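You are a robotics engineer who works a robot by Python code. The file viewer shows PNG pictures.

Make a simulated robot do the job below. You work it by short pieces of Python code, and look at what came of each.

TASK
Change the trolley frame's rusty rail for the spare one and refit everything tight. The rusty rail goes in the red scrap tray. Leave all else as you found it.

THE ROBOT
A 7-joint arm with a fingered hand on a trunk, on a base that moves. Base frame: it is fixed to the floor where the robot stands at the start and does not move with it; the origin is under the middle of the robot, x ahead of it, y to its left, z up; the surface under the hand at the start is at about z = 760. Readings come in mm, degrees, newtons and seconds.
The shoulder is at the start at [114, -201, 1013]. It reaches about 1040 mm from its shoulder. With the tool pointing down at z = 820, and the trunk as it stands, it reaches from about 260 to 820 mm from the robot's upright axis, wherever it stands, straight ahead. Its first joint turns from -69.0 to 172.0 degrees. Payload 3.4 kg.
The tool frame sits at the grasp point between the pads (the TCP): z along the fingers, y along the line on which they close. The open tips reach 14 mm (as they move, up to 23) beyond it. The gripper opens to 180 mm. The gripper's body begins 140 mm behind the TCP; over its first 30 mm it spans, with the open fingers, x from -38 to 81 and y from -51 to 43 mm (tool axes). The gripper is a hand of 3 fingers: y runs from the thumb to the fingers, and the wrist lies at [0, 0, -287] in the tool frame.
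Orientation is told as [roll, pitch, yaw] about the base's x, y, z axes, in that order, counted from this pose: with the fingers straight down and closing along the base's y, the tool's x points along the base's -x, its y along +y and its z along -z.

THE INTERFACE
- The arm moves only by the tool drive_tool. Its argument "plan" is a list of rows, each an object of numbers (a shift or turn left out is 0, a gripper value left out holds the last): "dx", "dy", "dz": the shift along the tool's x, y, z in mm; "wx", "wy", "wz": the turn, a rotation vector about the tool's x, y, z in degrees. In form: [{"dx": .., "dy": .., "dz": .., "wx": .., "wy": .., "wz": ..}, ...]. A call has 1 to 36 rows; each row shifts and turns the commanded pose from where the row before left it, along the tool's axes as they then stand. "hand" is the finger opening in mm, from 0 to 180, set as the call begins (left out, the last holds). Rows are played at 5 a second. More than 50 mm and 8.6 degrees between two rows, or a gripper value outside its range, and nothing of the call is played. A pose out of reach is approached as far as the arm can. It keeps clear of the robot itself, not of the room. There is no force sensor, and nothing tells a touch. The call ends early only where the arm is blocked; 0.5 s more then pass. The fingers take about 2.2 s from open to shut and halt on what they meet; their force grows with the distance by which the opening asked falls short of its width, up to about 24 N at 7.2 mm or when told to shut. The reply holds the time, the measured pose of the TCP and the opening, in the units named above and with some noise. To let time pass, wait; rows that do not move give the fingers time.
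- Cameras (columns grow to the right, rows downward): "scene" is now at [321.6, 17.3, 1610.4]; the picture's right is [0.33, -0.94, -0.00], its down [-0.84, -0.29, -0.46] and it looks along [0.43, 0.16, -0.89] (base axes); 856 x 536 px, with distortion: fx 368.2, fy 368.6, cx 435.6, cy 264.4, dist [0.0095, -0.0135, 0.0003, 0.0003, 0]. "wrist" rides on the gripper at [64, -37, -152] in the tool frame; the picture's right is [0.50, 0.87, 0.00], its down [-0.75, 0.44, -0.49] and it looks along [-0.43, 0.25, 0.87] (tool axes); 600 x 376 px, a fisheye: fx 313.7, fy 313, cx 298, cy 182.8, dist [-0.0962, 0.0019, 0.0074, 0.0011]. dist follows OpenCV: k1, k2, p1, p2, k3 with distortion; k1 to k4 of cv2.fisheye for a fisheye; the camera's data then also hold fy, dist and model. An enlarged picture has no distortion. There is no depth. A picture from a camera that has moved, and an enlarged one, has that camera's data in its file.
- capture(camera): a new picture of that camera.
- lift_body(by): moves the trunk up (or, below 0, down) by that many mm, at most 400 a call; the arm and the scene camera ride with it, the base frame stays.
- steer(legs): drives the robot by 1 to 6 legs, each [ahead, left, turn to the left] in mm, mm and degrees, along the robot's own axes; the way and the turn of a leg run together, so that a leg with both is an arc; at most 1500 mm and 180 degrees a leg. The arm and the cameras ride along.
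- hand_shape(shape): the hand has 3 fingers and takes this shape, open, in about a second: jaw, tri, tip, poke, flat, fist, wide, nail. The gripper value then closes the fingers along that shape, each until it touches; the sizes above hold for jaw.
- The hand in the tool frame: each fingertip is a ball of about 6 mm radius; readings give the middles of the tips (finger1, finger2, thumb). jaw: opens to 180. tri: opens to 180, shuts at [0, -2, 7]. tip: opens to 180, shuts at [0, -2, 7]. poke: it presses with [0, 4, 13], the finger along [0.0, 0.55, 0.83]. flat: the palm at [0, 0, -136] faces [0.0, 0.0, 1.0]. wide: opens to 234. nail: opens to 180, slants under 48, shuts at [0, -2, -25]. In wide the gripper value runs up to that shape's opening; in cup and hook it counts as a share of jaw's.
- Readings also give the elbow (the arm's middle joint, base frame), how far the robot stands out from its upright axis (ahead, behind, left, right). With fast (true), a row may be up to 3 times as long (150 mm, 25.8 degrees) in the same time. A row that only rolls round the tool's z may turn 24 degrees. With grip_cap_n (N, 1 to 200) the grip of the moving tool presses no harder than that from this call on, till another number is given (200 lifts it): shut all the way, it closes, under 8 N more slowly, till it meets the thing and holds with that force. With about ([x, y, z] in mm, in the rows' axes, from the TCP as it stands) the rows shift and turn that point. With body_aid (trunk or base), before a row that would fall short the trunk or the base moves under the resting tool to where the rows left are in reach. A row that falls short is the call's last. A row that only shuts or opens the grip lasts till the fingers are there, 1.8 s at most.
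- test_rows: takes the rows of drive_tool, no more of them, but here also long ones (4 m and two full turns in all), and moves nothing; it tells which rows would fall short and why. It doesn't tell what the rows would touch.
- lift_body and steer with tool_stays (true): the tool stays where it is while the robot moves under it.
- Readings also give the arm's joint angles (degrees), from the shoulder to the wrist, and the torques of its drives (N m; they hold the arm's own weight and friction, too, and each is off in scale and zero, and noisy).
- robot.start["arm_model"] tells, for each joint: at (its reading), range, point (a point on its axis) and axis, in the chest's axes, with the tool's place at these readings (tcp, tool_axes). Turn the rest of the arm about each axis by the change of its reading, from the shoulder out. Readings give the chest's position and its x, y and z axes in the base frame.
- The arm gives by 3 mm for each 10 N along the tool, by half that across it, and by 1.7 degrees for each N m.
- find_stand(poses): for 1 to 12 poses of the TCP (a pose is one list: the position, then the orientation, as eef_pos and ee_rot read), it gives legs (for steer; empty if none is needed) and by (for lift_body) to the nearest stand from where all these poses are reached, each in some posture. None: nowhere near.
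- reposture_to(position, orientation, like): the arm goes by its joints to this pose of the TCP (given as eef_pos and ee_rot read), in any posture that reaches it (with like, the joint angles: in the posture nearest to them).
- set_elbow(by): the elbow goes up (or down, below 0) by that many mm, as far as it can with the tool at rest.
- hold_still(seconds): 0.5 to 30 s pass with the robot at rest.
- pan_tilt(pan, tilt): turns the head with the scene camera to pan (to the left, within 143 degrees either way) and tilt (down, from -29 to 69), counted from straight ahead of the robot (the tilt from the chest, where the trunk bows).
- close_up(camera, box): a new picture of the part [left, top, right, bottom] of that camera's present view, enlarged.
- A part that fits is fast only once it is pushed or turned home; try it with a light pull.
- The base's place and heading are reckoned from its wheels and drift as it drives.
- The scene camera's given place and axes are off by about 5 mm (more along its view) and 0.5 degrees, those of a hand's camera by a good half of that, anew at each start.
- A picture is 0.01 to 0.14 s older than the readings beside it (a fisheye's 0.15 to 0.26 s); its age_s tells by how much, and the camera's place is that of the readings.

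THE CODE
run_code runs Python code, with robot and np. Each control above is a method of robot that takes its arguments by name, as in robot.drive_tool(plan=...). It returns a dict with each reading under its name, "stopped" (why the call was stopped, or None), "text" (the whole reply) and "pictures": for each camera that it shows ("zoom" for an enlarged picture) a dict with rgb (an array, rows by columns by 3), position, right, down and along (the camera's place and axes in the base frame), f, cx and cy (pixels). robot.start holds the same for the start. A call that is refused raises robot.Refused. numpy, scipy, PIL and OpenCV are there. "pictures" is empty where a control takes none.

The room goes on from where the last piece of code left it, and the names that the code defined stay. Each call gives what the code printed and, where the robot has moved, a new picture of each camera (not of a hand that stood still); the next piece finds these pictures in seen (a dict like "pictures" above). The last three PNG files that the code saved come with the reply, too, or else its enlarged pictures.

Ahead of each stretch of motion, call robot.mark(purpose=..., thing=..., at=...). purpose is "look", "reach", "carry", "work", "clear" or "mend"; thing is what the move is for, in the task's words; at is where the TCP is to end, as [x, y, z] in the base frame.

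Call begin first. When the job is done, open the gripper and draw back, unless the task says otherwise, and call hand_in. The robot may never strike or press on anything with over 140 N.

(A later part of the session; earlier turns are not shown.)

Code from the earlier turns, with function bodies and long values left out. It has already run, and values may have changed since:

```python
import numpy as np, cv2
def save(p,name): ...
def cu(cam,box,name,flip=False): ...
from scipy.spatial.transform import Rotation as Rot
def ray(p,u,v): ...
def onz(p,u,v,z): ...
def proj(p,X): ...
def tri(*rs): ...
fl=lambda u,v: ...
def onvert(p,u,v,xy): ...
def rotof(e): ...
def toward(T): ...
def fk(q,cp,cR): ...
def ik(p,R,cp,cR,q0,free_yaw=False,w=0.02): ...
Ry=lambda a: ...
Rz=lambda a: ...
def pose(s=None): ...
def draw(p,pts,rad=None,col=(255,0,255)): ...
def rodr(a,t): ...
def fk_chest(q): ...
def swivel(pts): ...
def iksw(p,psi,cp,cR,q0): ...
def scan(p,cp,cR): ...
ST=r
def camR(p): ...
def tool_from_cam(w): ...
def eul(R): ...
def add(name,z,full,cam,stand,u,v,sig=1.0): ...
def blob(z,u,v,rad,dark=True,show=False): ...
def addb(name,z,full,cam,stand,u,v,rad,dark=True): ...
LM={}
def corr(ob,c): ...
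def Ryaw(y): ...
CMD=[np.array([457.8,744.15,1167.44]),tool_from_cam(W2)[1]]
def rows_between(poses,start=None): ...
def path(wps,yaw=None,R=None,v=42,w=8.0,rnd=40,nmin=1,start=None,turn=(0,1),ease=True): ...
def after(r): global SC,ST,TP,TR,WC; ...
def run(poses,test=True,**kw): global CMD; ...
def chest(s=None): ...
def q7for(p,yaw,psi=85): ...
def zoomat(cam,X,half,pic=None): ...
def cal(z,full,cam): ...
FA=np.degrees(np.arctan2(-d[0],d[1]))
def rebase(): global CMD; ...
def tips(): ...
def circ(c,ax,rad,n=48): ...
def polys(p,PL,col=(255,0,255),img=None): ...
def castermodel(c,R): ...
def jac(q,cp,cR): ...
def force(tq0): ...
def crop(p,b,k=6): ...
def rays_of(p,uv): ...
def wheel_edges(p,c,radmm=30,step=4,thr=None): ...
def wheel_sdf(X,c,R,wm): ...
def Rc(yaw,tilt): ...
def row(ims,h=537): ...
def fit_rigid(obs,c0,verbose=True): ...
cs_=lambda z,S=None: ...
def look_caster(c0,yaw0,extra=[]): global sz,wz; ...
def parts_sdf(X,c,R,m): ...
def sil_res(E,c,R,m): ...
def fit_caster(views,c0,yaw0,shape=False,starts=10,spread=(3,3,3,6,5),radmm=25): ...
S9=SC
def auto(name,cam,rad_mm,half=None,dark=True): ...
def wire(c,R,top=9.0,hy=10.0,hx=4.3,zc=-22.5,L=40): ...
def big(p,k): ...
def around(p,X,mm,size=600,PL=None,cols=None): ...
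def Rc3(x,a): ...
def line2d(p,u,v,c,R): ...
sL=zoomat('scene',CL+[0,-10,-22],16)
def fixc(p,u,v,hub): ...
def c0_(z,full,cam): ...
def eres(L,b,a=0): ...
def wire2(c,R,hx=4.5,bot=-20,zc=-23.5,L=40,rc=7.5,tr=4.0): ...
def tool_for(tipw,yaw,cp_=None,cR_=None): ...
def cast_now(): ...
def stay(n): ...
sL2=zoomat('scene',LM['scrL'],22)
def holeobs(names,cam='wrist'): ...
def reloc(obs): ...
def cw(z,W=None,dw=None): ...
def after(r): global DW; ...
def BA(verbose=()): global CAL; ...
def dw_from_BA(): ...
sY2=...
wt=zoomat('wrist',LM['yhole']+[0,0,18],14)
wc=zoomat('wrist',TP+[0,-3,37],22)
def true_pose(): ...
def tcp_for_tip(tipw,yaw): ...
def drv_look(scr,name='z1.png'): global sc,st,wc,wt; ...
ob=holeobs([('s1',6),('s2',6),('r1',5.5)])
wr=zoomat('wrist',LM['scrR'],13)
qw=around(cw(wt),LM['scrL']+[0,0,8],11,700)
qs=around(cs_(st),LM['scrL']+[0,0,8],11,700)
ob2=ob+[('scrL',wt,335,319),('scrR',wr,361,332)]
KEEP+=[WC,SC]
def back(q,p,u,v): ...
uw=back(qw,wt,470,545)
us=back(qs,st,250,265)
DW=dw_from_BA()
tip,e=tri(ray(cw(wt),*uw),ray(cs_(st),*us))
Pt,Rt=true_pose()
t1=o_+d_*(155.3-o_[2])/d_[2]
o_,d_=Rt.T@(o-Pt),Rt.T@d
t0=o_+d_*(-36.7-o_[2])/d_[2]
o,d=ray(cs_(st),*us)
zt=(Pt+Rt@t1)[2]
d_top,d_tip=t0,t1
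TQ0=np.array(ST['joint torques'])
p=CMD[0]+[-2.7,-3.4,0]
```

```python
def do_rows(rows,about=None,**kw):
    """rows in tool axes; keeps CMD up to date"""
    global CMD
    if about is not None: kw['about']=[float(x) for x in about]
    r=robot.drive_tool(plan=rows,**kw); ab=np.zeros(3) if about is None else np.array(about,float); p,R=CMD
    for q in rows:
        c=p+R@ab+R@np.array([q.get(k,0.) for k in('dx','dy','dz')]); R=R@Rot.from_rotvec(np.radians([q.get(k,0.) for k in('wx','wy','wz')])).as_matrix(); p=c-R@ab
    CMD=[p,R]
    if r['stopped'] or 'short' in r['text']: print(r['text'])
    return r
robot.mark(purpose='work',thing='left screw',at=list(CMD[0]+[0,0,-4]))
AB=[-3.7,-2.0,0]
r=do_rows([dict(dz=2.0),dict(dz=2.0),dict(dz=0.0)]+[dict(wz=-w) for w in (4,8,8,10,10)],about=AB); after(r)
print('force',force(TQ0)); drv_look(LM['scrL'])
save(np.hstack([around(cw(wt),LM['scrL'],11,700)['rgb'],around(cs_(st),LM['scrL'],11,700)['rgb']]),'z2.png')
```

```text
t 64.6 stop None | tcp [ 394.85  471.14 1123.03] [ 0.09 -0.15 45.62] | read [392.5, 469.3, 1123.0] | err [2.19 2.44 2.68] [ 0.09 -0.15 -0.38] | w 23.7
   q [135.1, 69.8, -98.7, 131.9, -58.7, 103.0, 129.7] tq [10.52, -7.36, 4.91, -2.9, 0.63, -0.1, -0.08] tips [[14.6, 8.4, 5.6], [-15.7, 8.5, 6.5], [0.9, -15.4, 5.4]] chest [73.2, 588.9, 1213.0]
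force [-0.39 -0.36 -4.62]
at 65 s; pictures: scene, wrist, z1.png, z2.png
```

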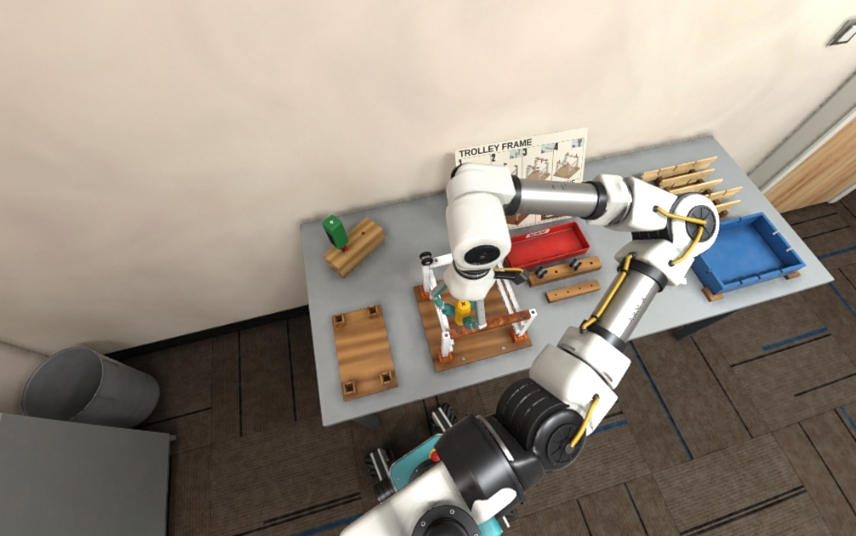

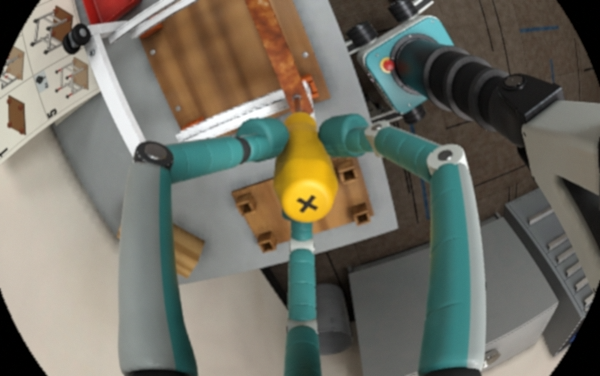

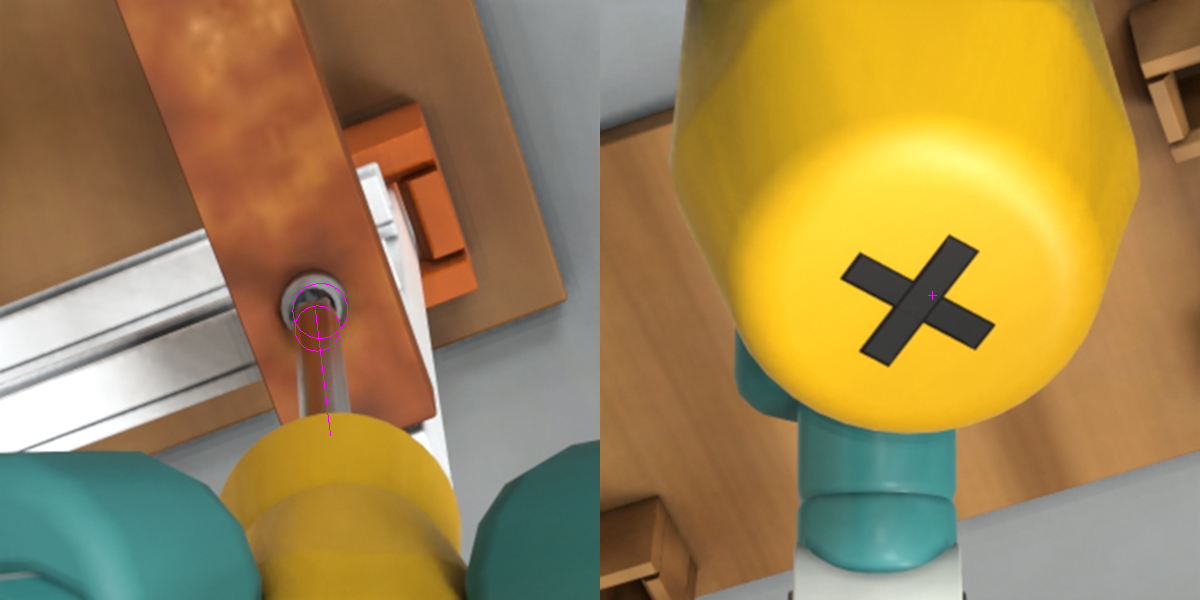

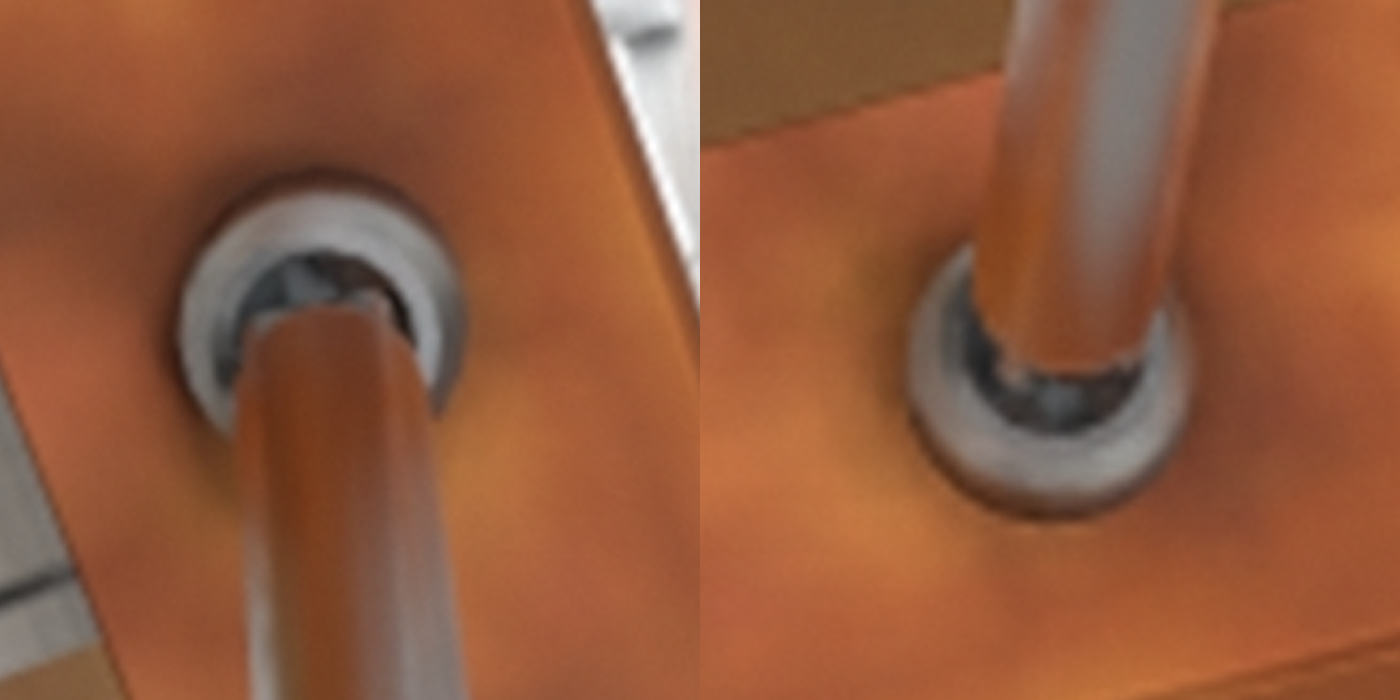

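```python
st_prev=st; S_prev=SC
rows=[dict(wz=-w) for w in [12]+[23.5]*11+[14]]
print(robot.test_rows(plan=rows,about=AB)['text'])
r=do_rows(rows,about=AB); after(r)
print('force',force(TQ0)); drv_look(LM['scrL'])
save(np.hstack([around(cw(wt),LM['scrL'],11,600)['rgb'],around(cs_(st),LM['scrL'],11,600)['rgb'],around(cs_(st_prev,S_prev),LM['scrL'],11,600)['rgb']]),'z2.png')
```

```text
every row is in reach
fingertips at the last pose, as now bent (base frame): [[386.0, 488.0, 1114.0], [412.0, 474.0, 1114.0], [386.0, 461.0, 1115.0]]
t 67.9 stop None | tcp [ 394.74  475.29 1121.82] [  0.08   0.12 -29.82] | read [393.6, 473.3, 1122.7] | err [0.3  1.75 1.47] [ 0.08  0.12 -0.32] | w 23.7
   q [110.3, 67.1, -71.2, 131.3, -60.9, 110.5, -148.6] tq [11.47, -3.65, 4.09, -2.5, 0.32, -0.22, -0.09] tips [[14.6, 8.4, 5.6], [-15.7, 8.5, 6.5], [-0.3, -14.9, 7.6]] chest [73.2, 589.3, 1212.6]
force [ 0.27 -0.24 -7.22]
at 68 s; pictures: scene, wrist, z1.png, z2.png
```

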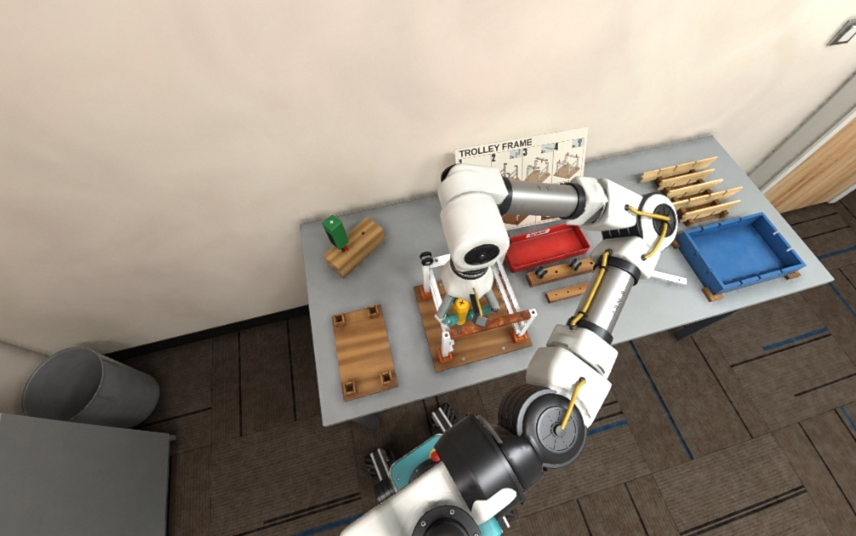

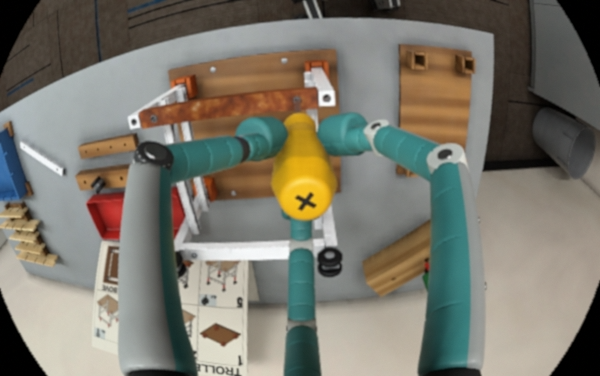

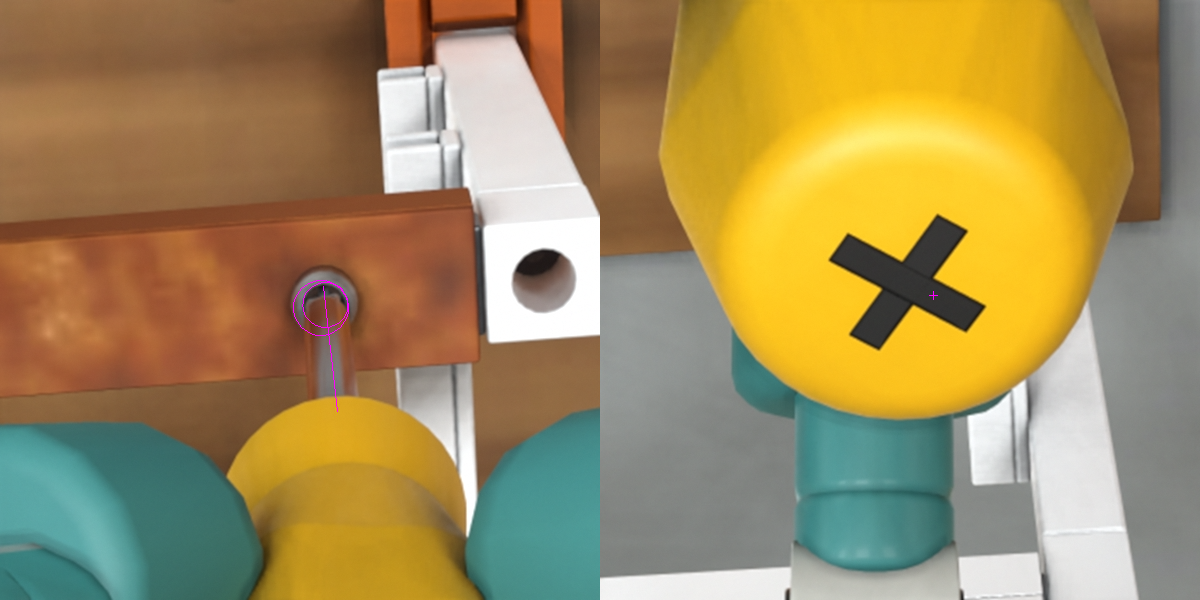

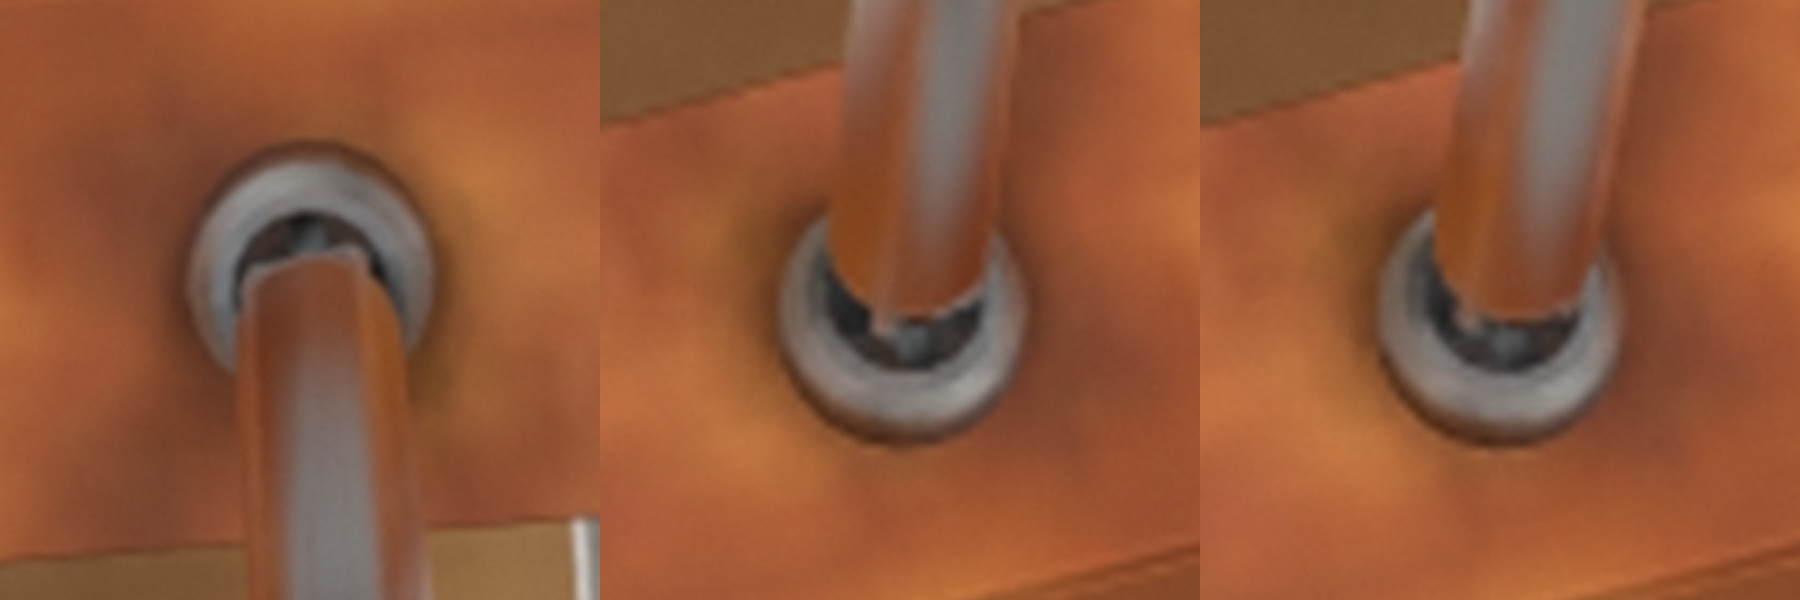

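```python
topw=TP+TR@d_top; sc=zoomat('scene',topw,12)
ob=holeobs([('s1',6),('r1',5.5),('r2',5.5)]); wr=zoomat('wrist',LM['scrR'],13)
save(row([draw(cs_(sc),[topw]),draw(cw(wr),[LM['scrR']])],537),'z1.png')
w7=zoomat('wrist',LM['scrL'],8); s7=zoomat('scene',LM['scrL'],8)
def enh(im,g=0.6): return (255*(im/255.)**g).astype(np.uint8)
save(np.hstack([enh(around(cw(w7),LM['scrL'],7,800)['rgb']),enh(around(cs_(s7),LM['scrL'],7,800)['rgb'])]),'z2.png')
print(w7['f'],s7['f'])
```

```text
s1 off [1.99 1.89] dia 5.6
r1 off [2.53 2.82] dia 5.7
r2 off [-0.76  0.49] dia 1.1
2238.3 5541.5
at 68 s; pictures: z1.png, z2.png
```

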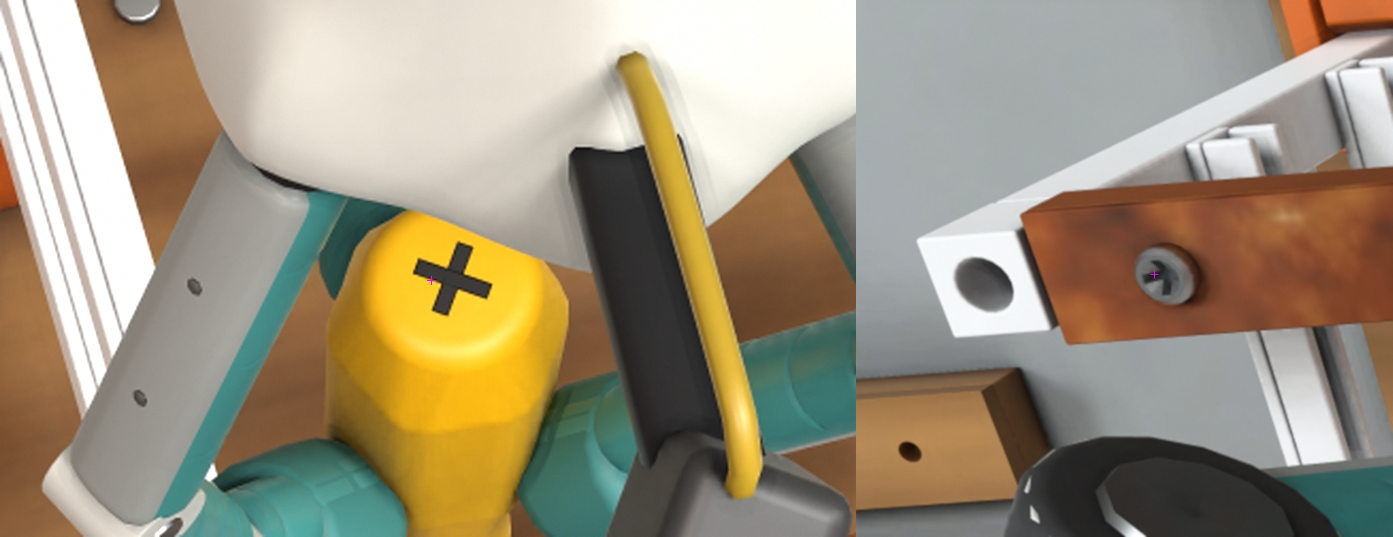

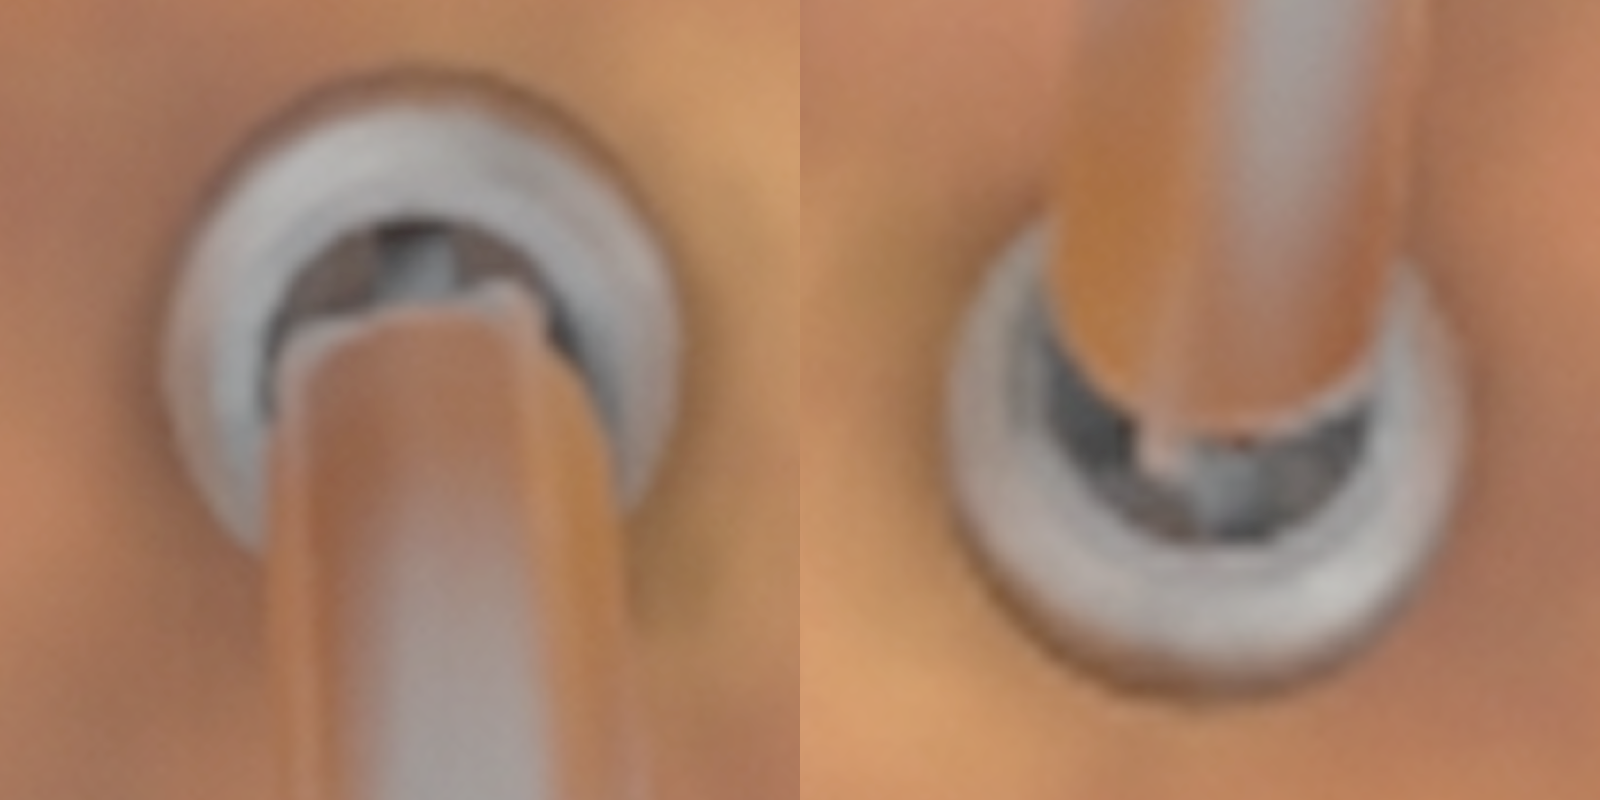

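```python
DW=reloc(ob[:2]+[('scrL',w7,*back(around(cw(w7),LM['scrL'],7,800),w7,430,385)),('scrR',wr,(1162-856)*600/537,275*600/537)])
top,e=tri(ray(cw(wc),307,282),ray(cs_(sc),452,279)); print('top-screw',top-LM['scrL'],e)
Pt,Rt=true_pose(); print('top in hand',Rt.T@(top-Pt),'screw in hand',Rt.T@(LM['scrL']-Pt),'true-CMD',Pt-CMD[0])
# the driver as it was seen free, enlarged
q=around(cs_(sY2,[s for s in [SC]][0]) if False else dict(sY2),np.array(sY2['position'])+ray(sY2,418,325)[1]*1200,10,800)
save(enh(q['rgb'],.8),'z1.png')
```

```text
reloc [ 0.77 -0.66  0.82  0.02  0.25 -0.22] res [0.21 0.14 0.11 0.23]
top-screw [ -2.42   4.37 188.  ] [0.12, 0.12]
top in hand [  0.92   1.34 -38.61] screw in hand [ -4.5   -1.15 149.37] true-CMD [1.07 1.09 2.3 ]
at 68 s; pictures: z1.png
```

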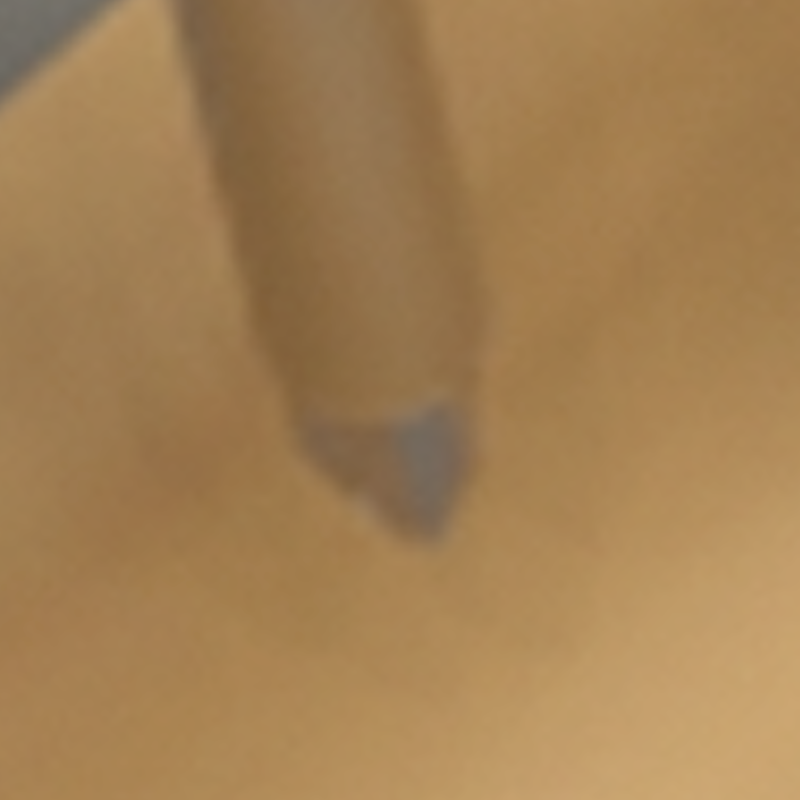

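```python
AB=[-4.1,-1.5,0]
robot.mark(purpose='mend',thing='left screw',at=list(CMD[0]+[0,0,-5]))
rows=[dict(dz=-2.5)]+[dict(wz=w) for w in [14]+[23.5]*12+[16,8]]
r=do_rows(rows+[dict(dz=2.5),dict(dz=2.5),dict(dz=2.5)],about=AB); after(r)
print('force',force(TQ0))
def bit_look(scr,name='z1.png'):
    global w7,s7,wc,qw,qs
    w7=zoomat('wrist',scr,8); s7=zoomat('scene',scr,8); topw=TP+TR@d_top; wc=zoomat('wrist',topw,22)
    qw=around(cw(w7),scr,8,640); qs=around(cs_(s7),scr,8,640)
    save(np.hstack([enh(qw['rgb'],.75),enh(qs['rgb'],.75),cv2.resize(draw(cw(wc),[topw]),(640,640))]),name)
bit_look(LM['scrL'])
```

```text
t 72.0 stop None | tcp [ 392.06  472.73 1121.45] [-0.22  0.1  10.25] | read [391.0, 472.2, 1122.4] | err [-0.9   1.79  6.1 ] [-0.22  0.1  -0.25] | w 23.6
   q [136.8, 69.3, -101.7, 132.1, -58.9, 101.8, 165.0] tq [7.93, -7.52, 2.45, -0.87, -0.23, -0.32, -0.15] tips [[14.2, 7.6, 5.6], [-15.7, 8.5, 6.5], [-0.3, -14.9, 7.6]] chest [70.0, 588.6, 1215.1]
force [ -0.02   0.3  -16.35]
at 72 s; pictures: scene, wrist, z1.png
```

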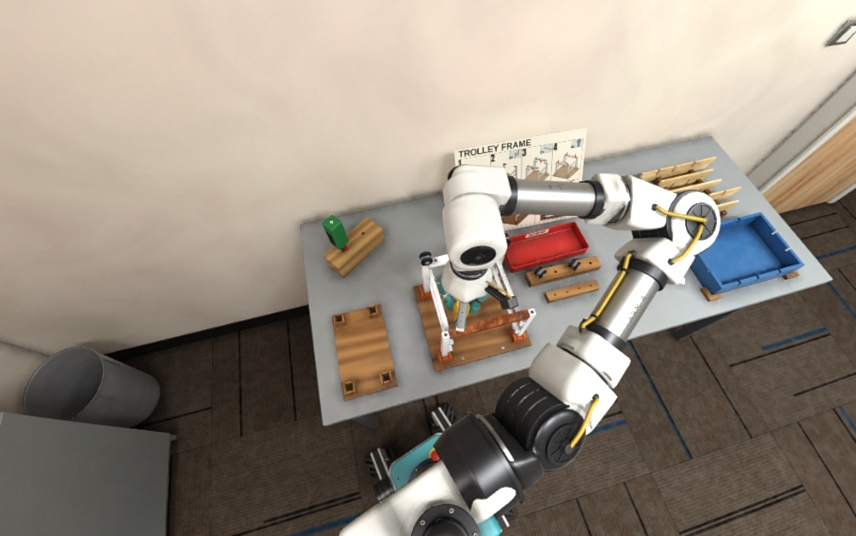

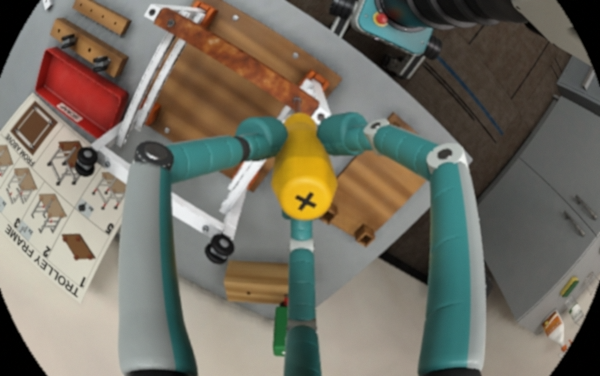

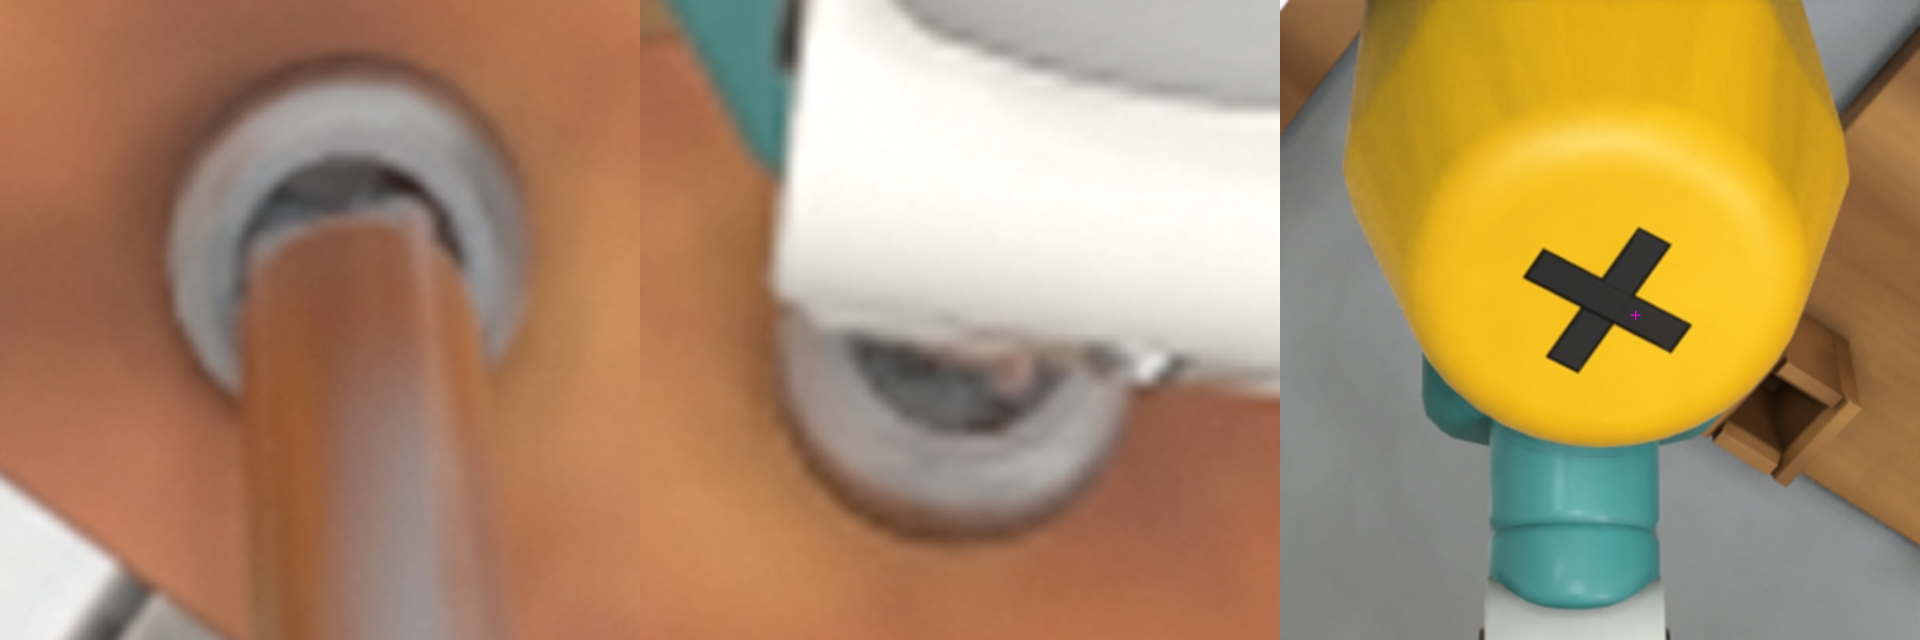

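```python
robot.mark(purpose='work',thing='left screw',at=list(CMD[0]))
r=do_rows([dict(wz=w) for w in (2,2,2)],about=AB); after(r); print('force',force(TQ0)); bit_look(LM['scrL'],'z1.png')
r=do_rows([dict(wz=-w) for w in (2,4,6,6,6,6)],about=AB); after(r); print('force',force(TQ0)); bit_look(LM['scrL'],'z2.png')
```

```text
t 73.1 stop None | tcp [ 394.11  473.52 1122.18] [-0.12  0.31  4.35] | read [392.6, 472.7, 1121.9] | err [1.05 2.14 6.83] [-0.12  0.31 -0.15] | w 23.7
   q [136.8, 69.4, -102.0, 131.8, -59.0, 101.8, 170.4] tq [7.99, -7.75, 2.02, -0.87, -0.42, -0.27, -0.07] tips [[14.2, 7.6, 5.6], [-14.8, 8.7, 6.3], [0.0, -15.1, 7.0]] chest [69.5, 588.8, 1215.0]
force [  0.37   0.09 -17.37]
t 74.9 stop None | tcp [ 393.86  472.76 1121.46] [ 0.14  0.21 33.88] | read [391.9, 469.9, 1122.1] | err [0.82 3.64 6.11] [ 0.14  0.21 -0.62] | w 23.7
   q [135.9, 69.7, -100.3, 131.8, -58.8, 102.5, 141.1] tq [7.62, -7.72, 2.05, -0.6, -0.28, -0.31, -0.14] tips [[14.0, 8.4, 6.4], [-16.7, 8.2, 5.9], [1.0, -14.4, 6.7]] chest [71.7, 590.4, 1213.5]
force [ -0.2    0.32 -17.82]
at 75 s; pictures: scene, wrist, z1.png, z2.png
```

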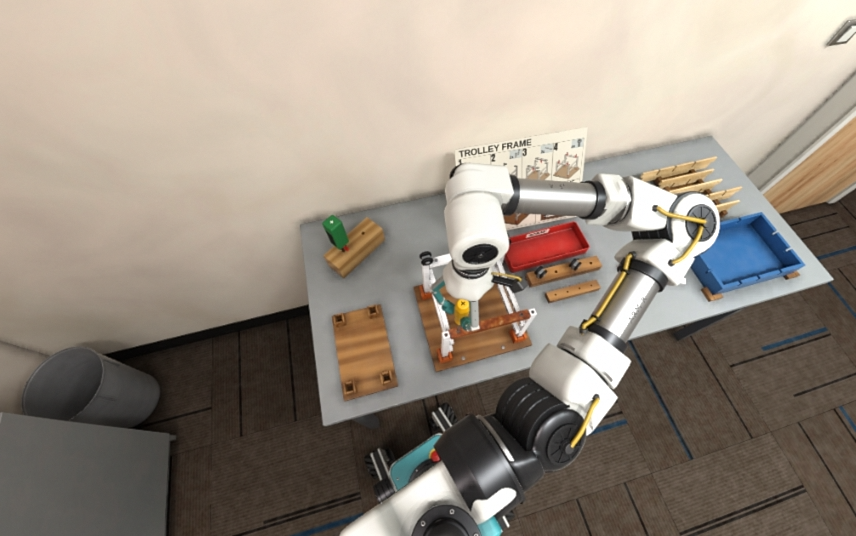

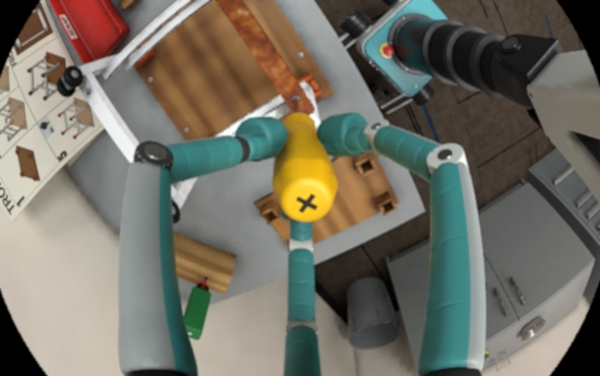

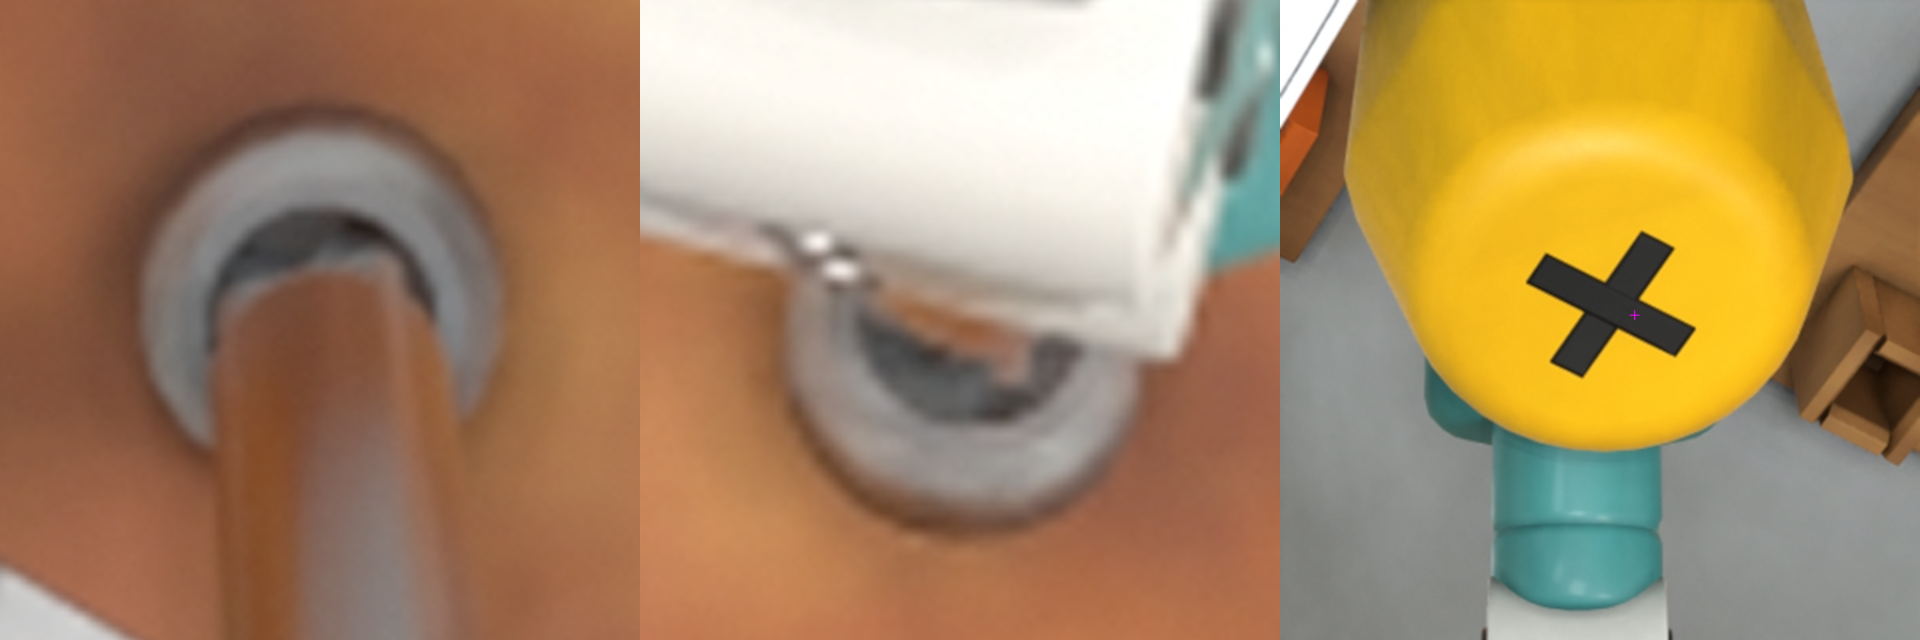

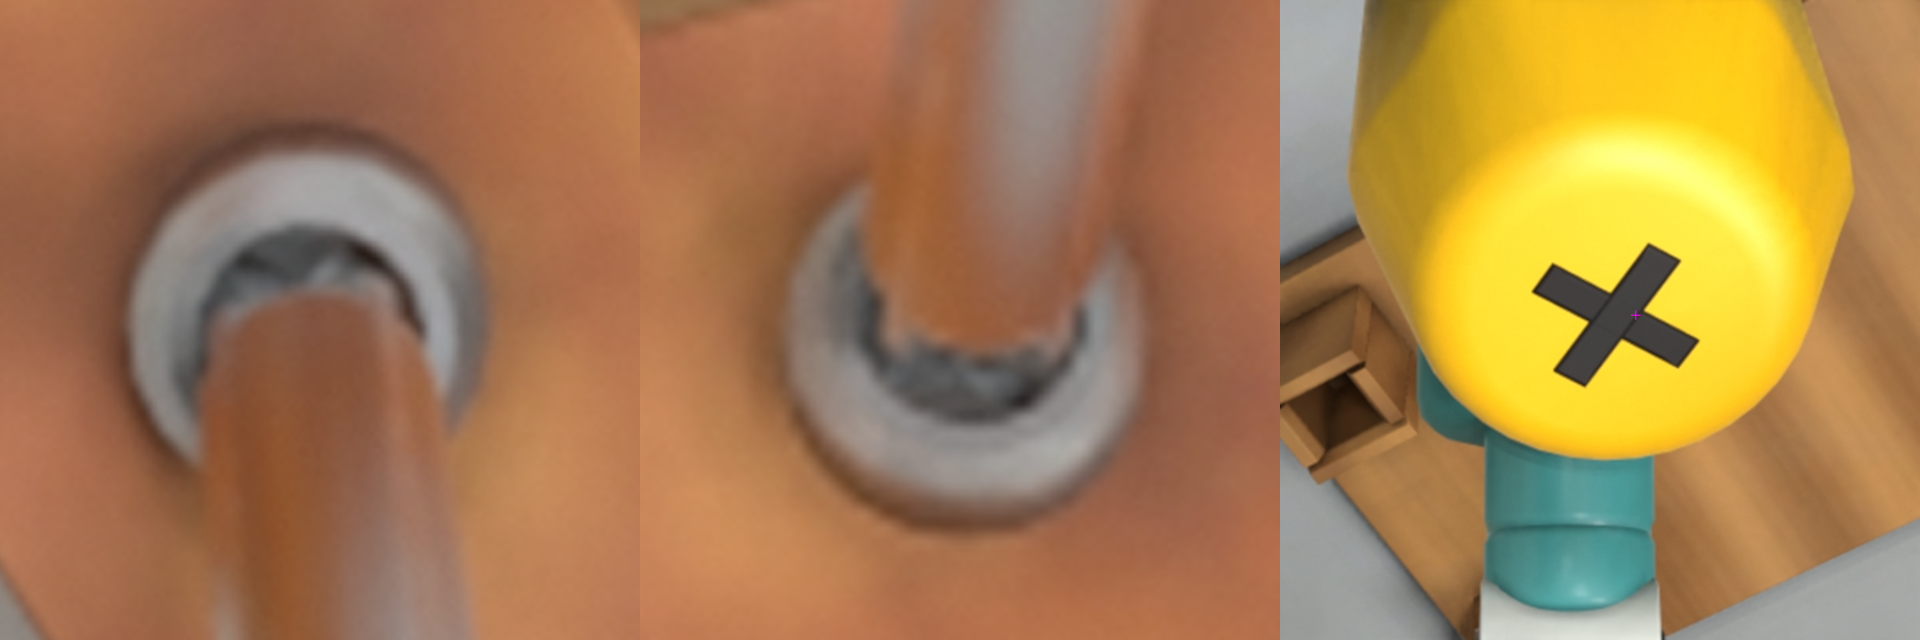

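```python
r=do_rows([dict(wz=-w) for w in (10,16,18,18,18,15,10)],about=AB); after(r); print('force',force(TQ0)); bit_look(LM['scrL'],'z1.png')
def slots(q,scr,ang): return [[scr+2.2*Rz(ang+a)[:,0],scr+5.5*Rz(ang+a)[:,0]] for a in (0,90,180,270)]
save(np.hstack([polys(q,slots(q,LM['scrL'],FA),img=enh(q['rgb'],.75)) for q in (qw,qs)]),'z2.png')
```

```text
t 76.8 stop None | tcp [ 400.44  468.38 1121.73] [ -0.27  -0.19 139.07] | read [399.5, 468.2, 1122.1] | err [1.03 1.97 6.39] [-0.27 -0.19 -0.43] | w 24.4
   q [124.7, 70.6, -88.7, 131.2, -61.0, 105.6, 36.7] tq [7.97, -5.66, 2.3, -0.7, -0.06, -0.13, -0.13] tips [[13.7, 7.9, 6.3], [-15.9, 8.6, 6.0], [0.1, -14.6, 5.4]] chest [70.1, 588.5, 1215.7]
force [ -0.53  -0.25 -16.35]
at 77 s; pictures: scene, wrist, z1.png, z2.png
```

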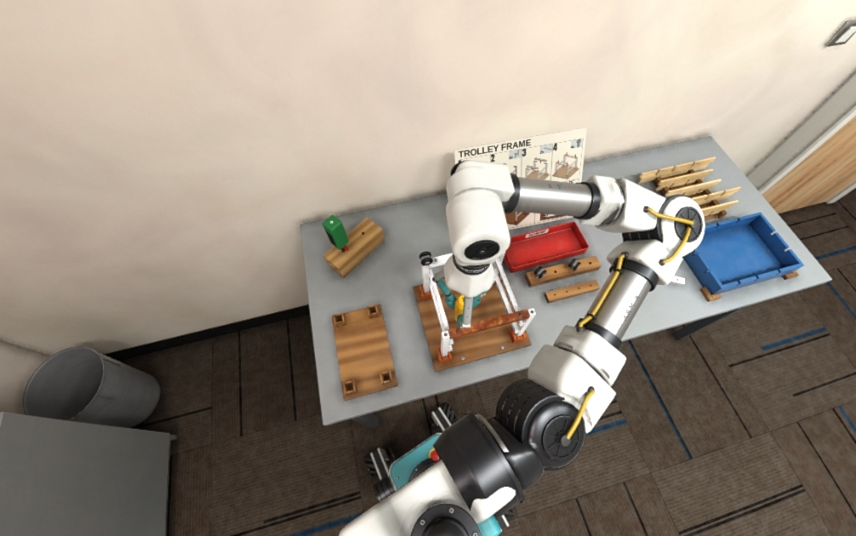

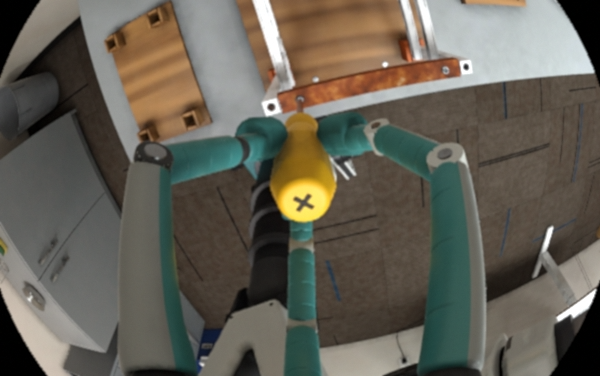

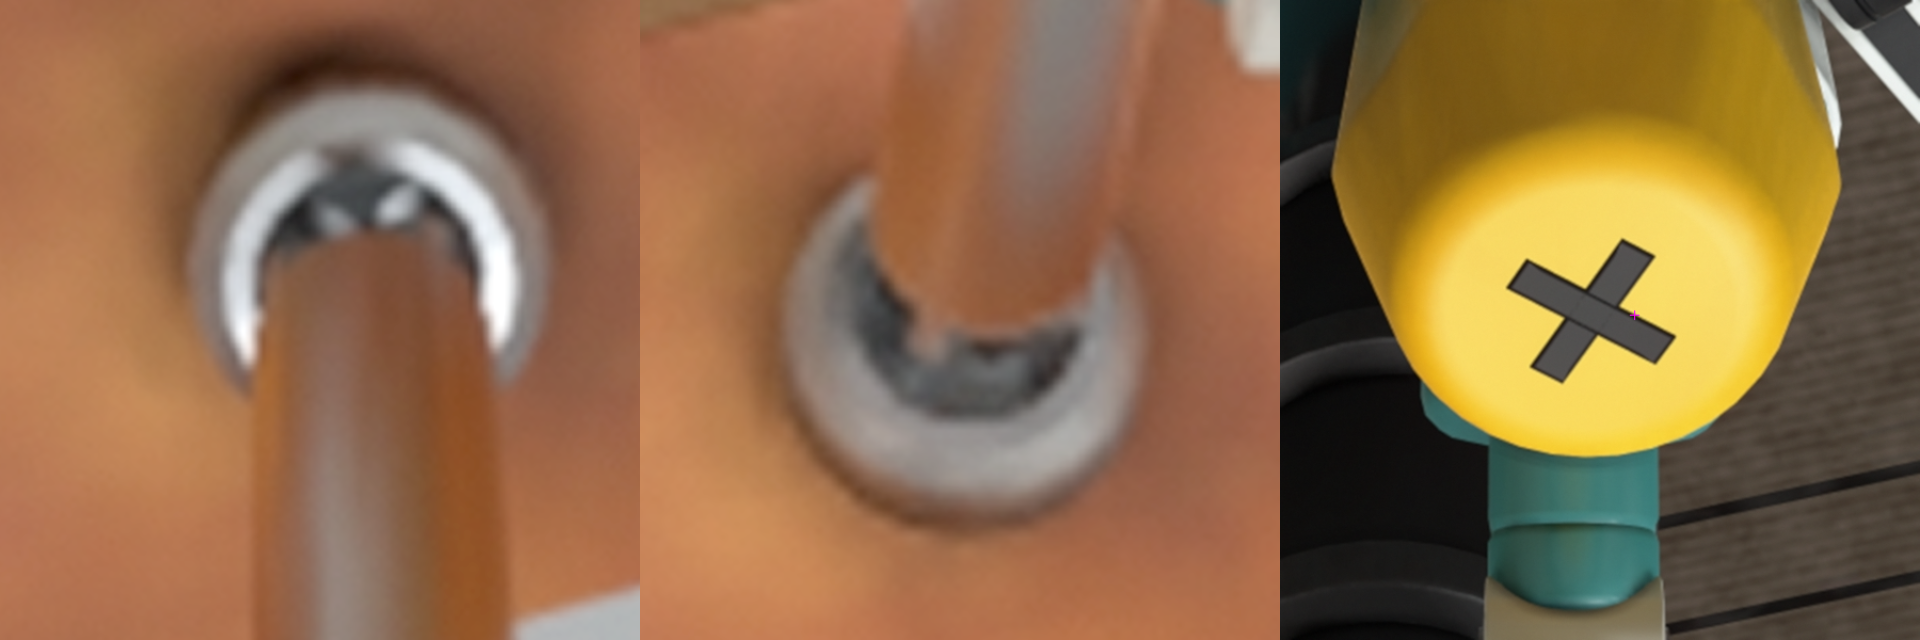

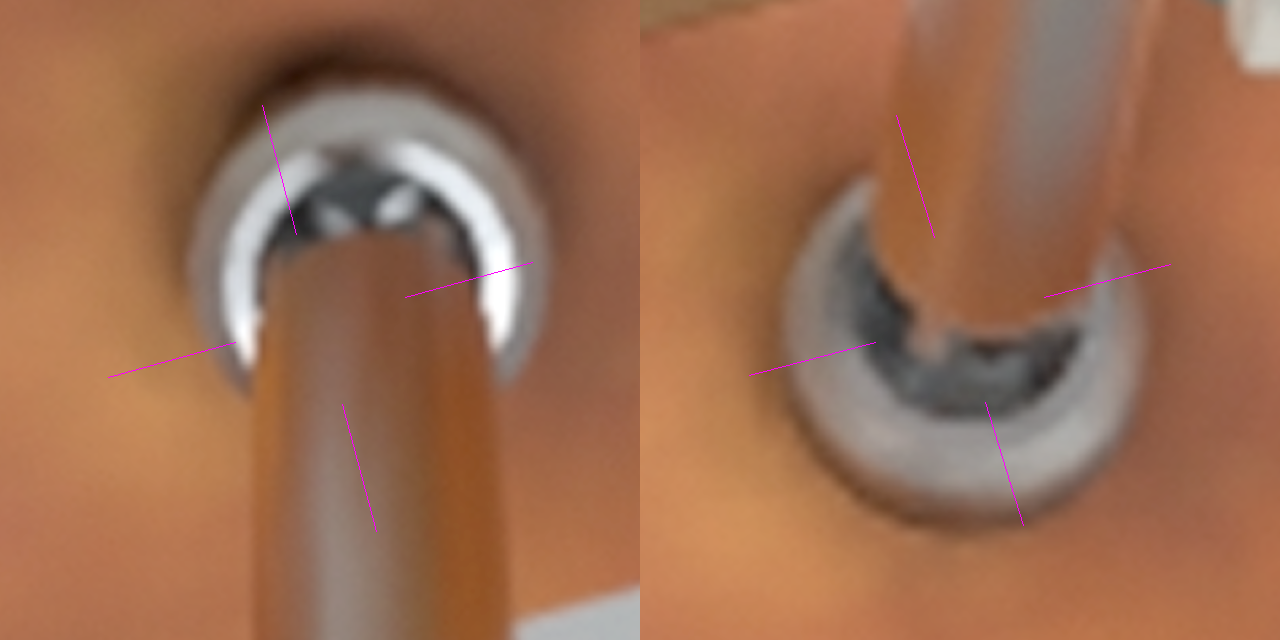

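```python
TURN={'L':135}
rows=[dict(wz=-w) for w in [12]+[23.5]*7+[14,6]]
print(robot.test_rows(plan=rows,about=AB)['text'].split('\n')[0])
r=do_rows(rows,about=AB); after(r); TURN['L']+=196.5; print('force',force(TQ0),TURN); bit_look(LM['scrL'],'z1.png')
st=zoomat('scene',LM['scrL'],12)
ref=around(cs_(sL2,KEEP[0]) if False else cal(sL,S9,'scene'),LM['scrL'],14,800); now=around(cs_(st),LM['scrL'],14,800)
save(np.hstack([ref['rgb'],now['rgb']]),'z2.png')
```

```text
every row is in reach
t 79.4 stop None | tcp [ 394.33  475.26 1120.21] [  0.25   0.14 -24.79] | read [394.5, 474.1, 1120.9] | err [0.2  2.01 4.86] [ 0.25  0.14 -0.79] | w 25.3
   q [108.0, 67.4, -69.8, 131.7, -61.9, 110.4, -153.9] tq [8.92, -2.36, 2.22, -0.69, -0.32, -0.02, -0.13] tips [[13.9, 8.1, 5.7], [-16.1, 10.7, 6.6], [-0.7, -14.2, 5.9]] chest [70.0, 588.8, 1216.1]
force [  0.57  -0.95 -16.79] {'L': 331.5}
at 79 s; pictures: scene, wrist, z1.png, z2.png
```

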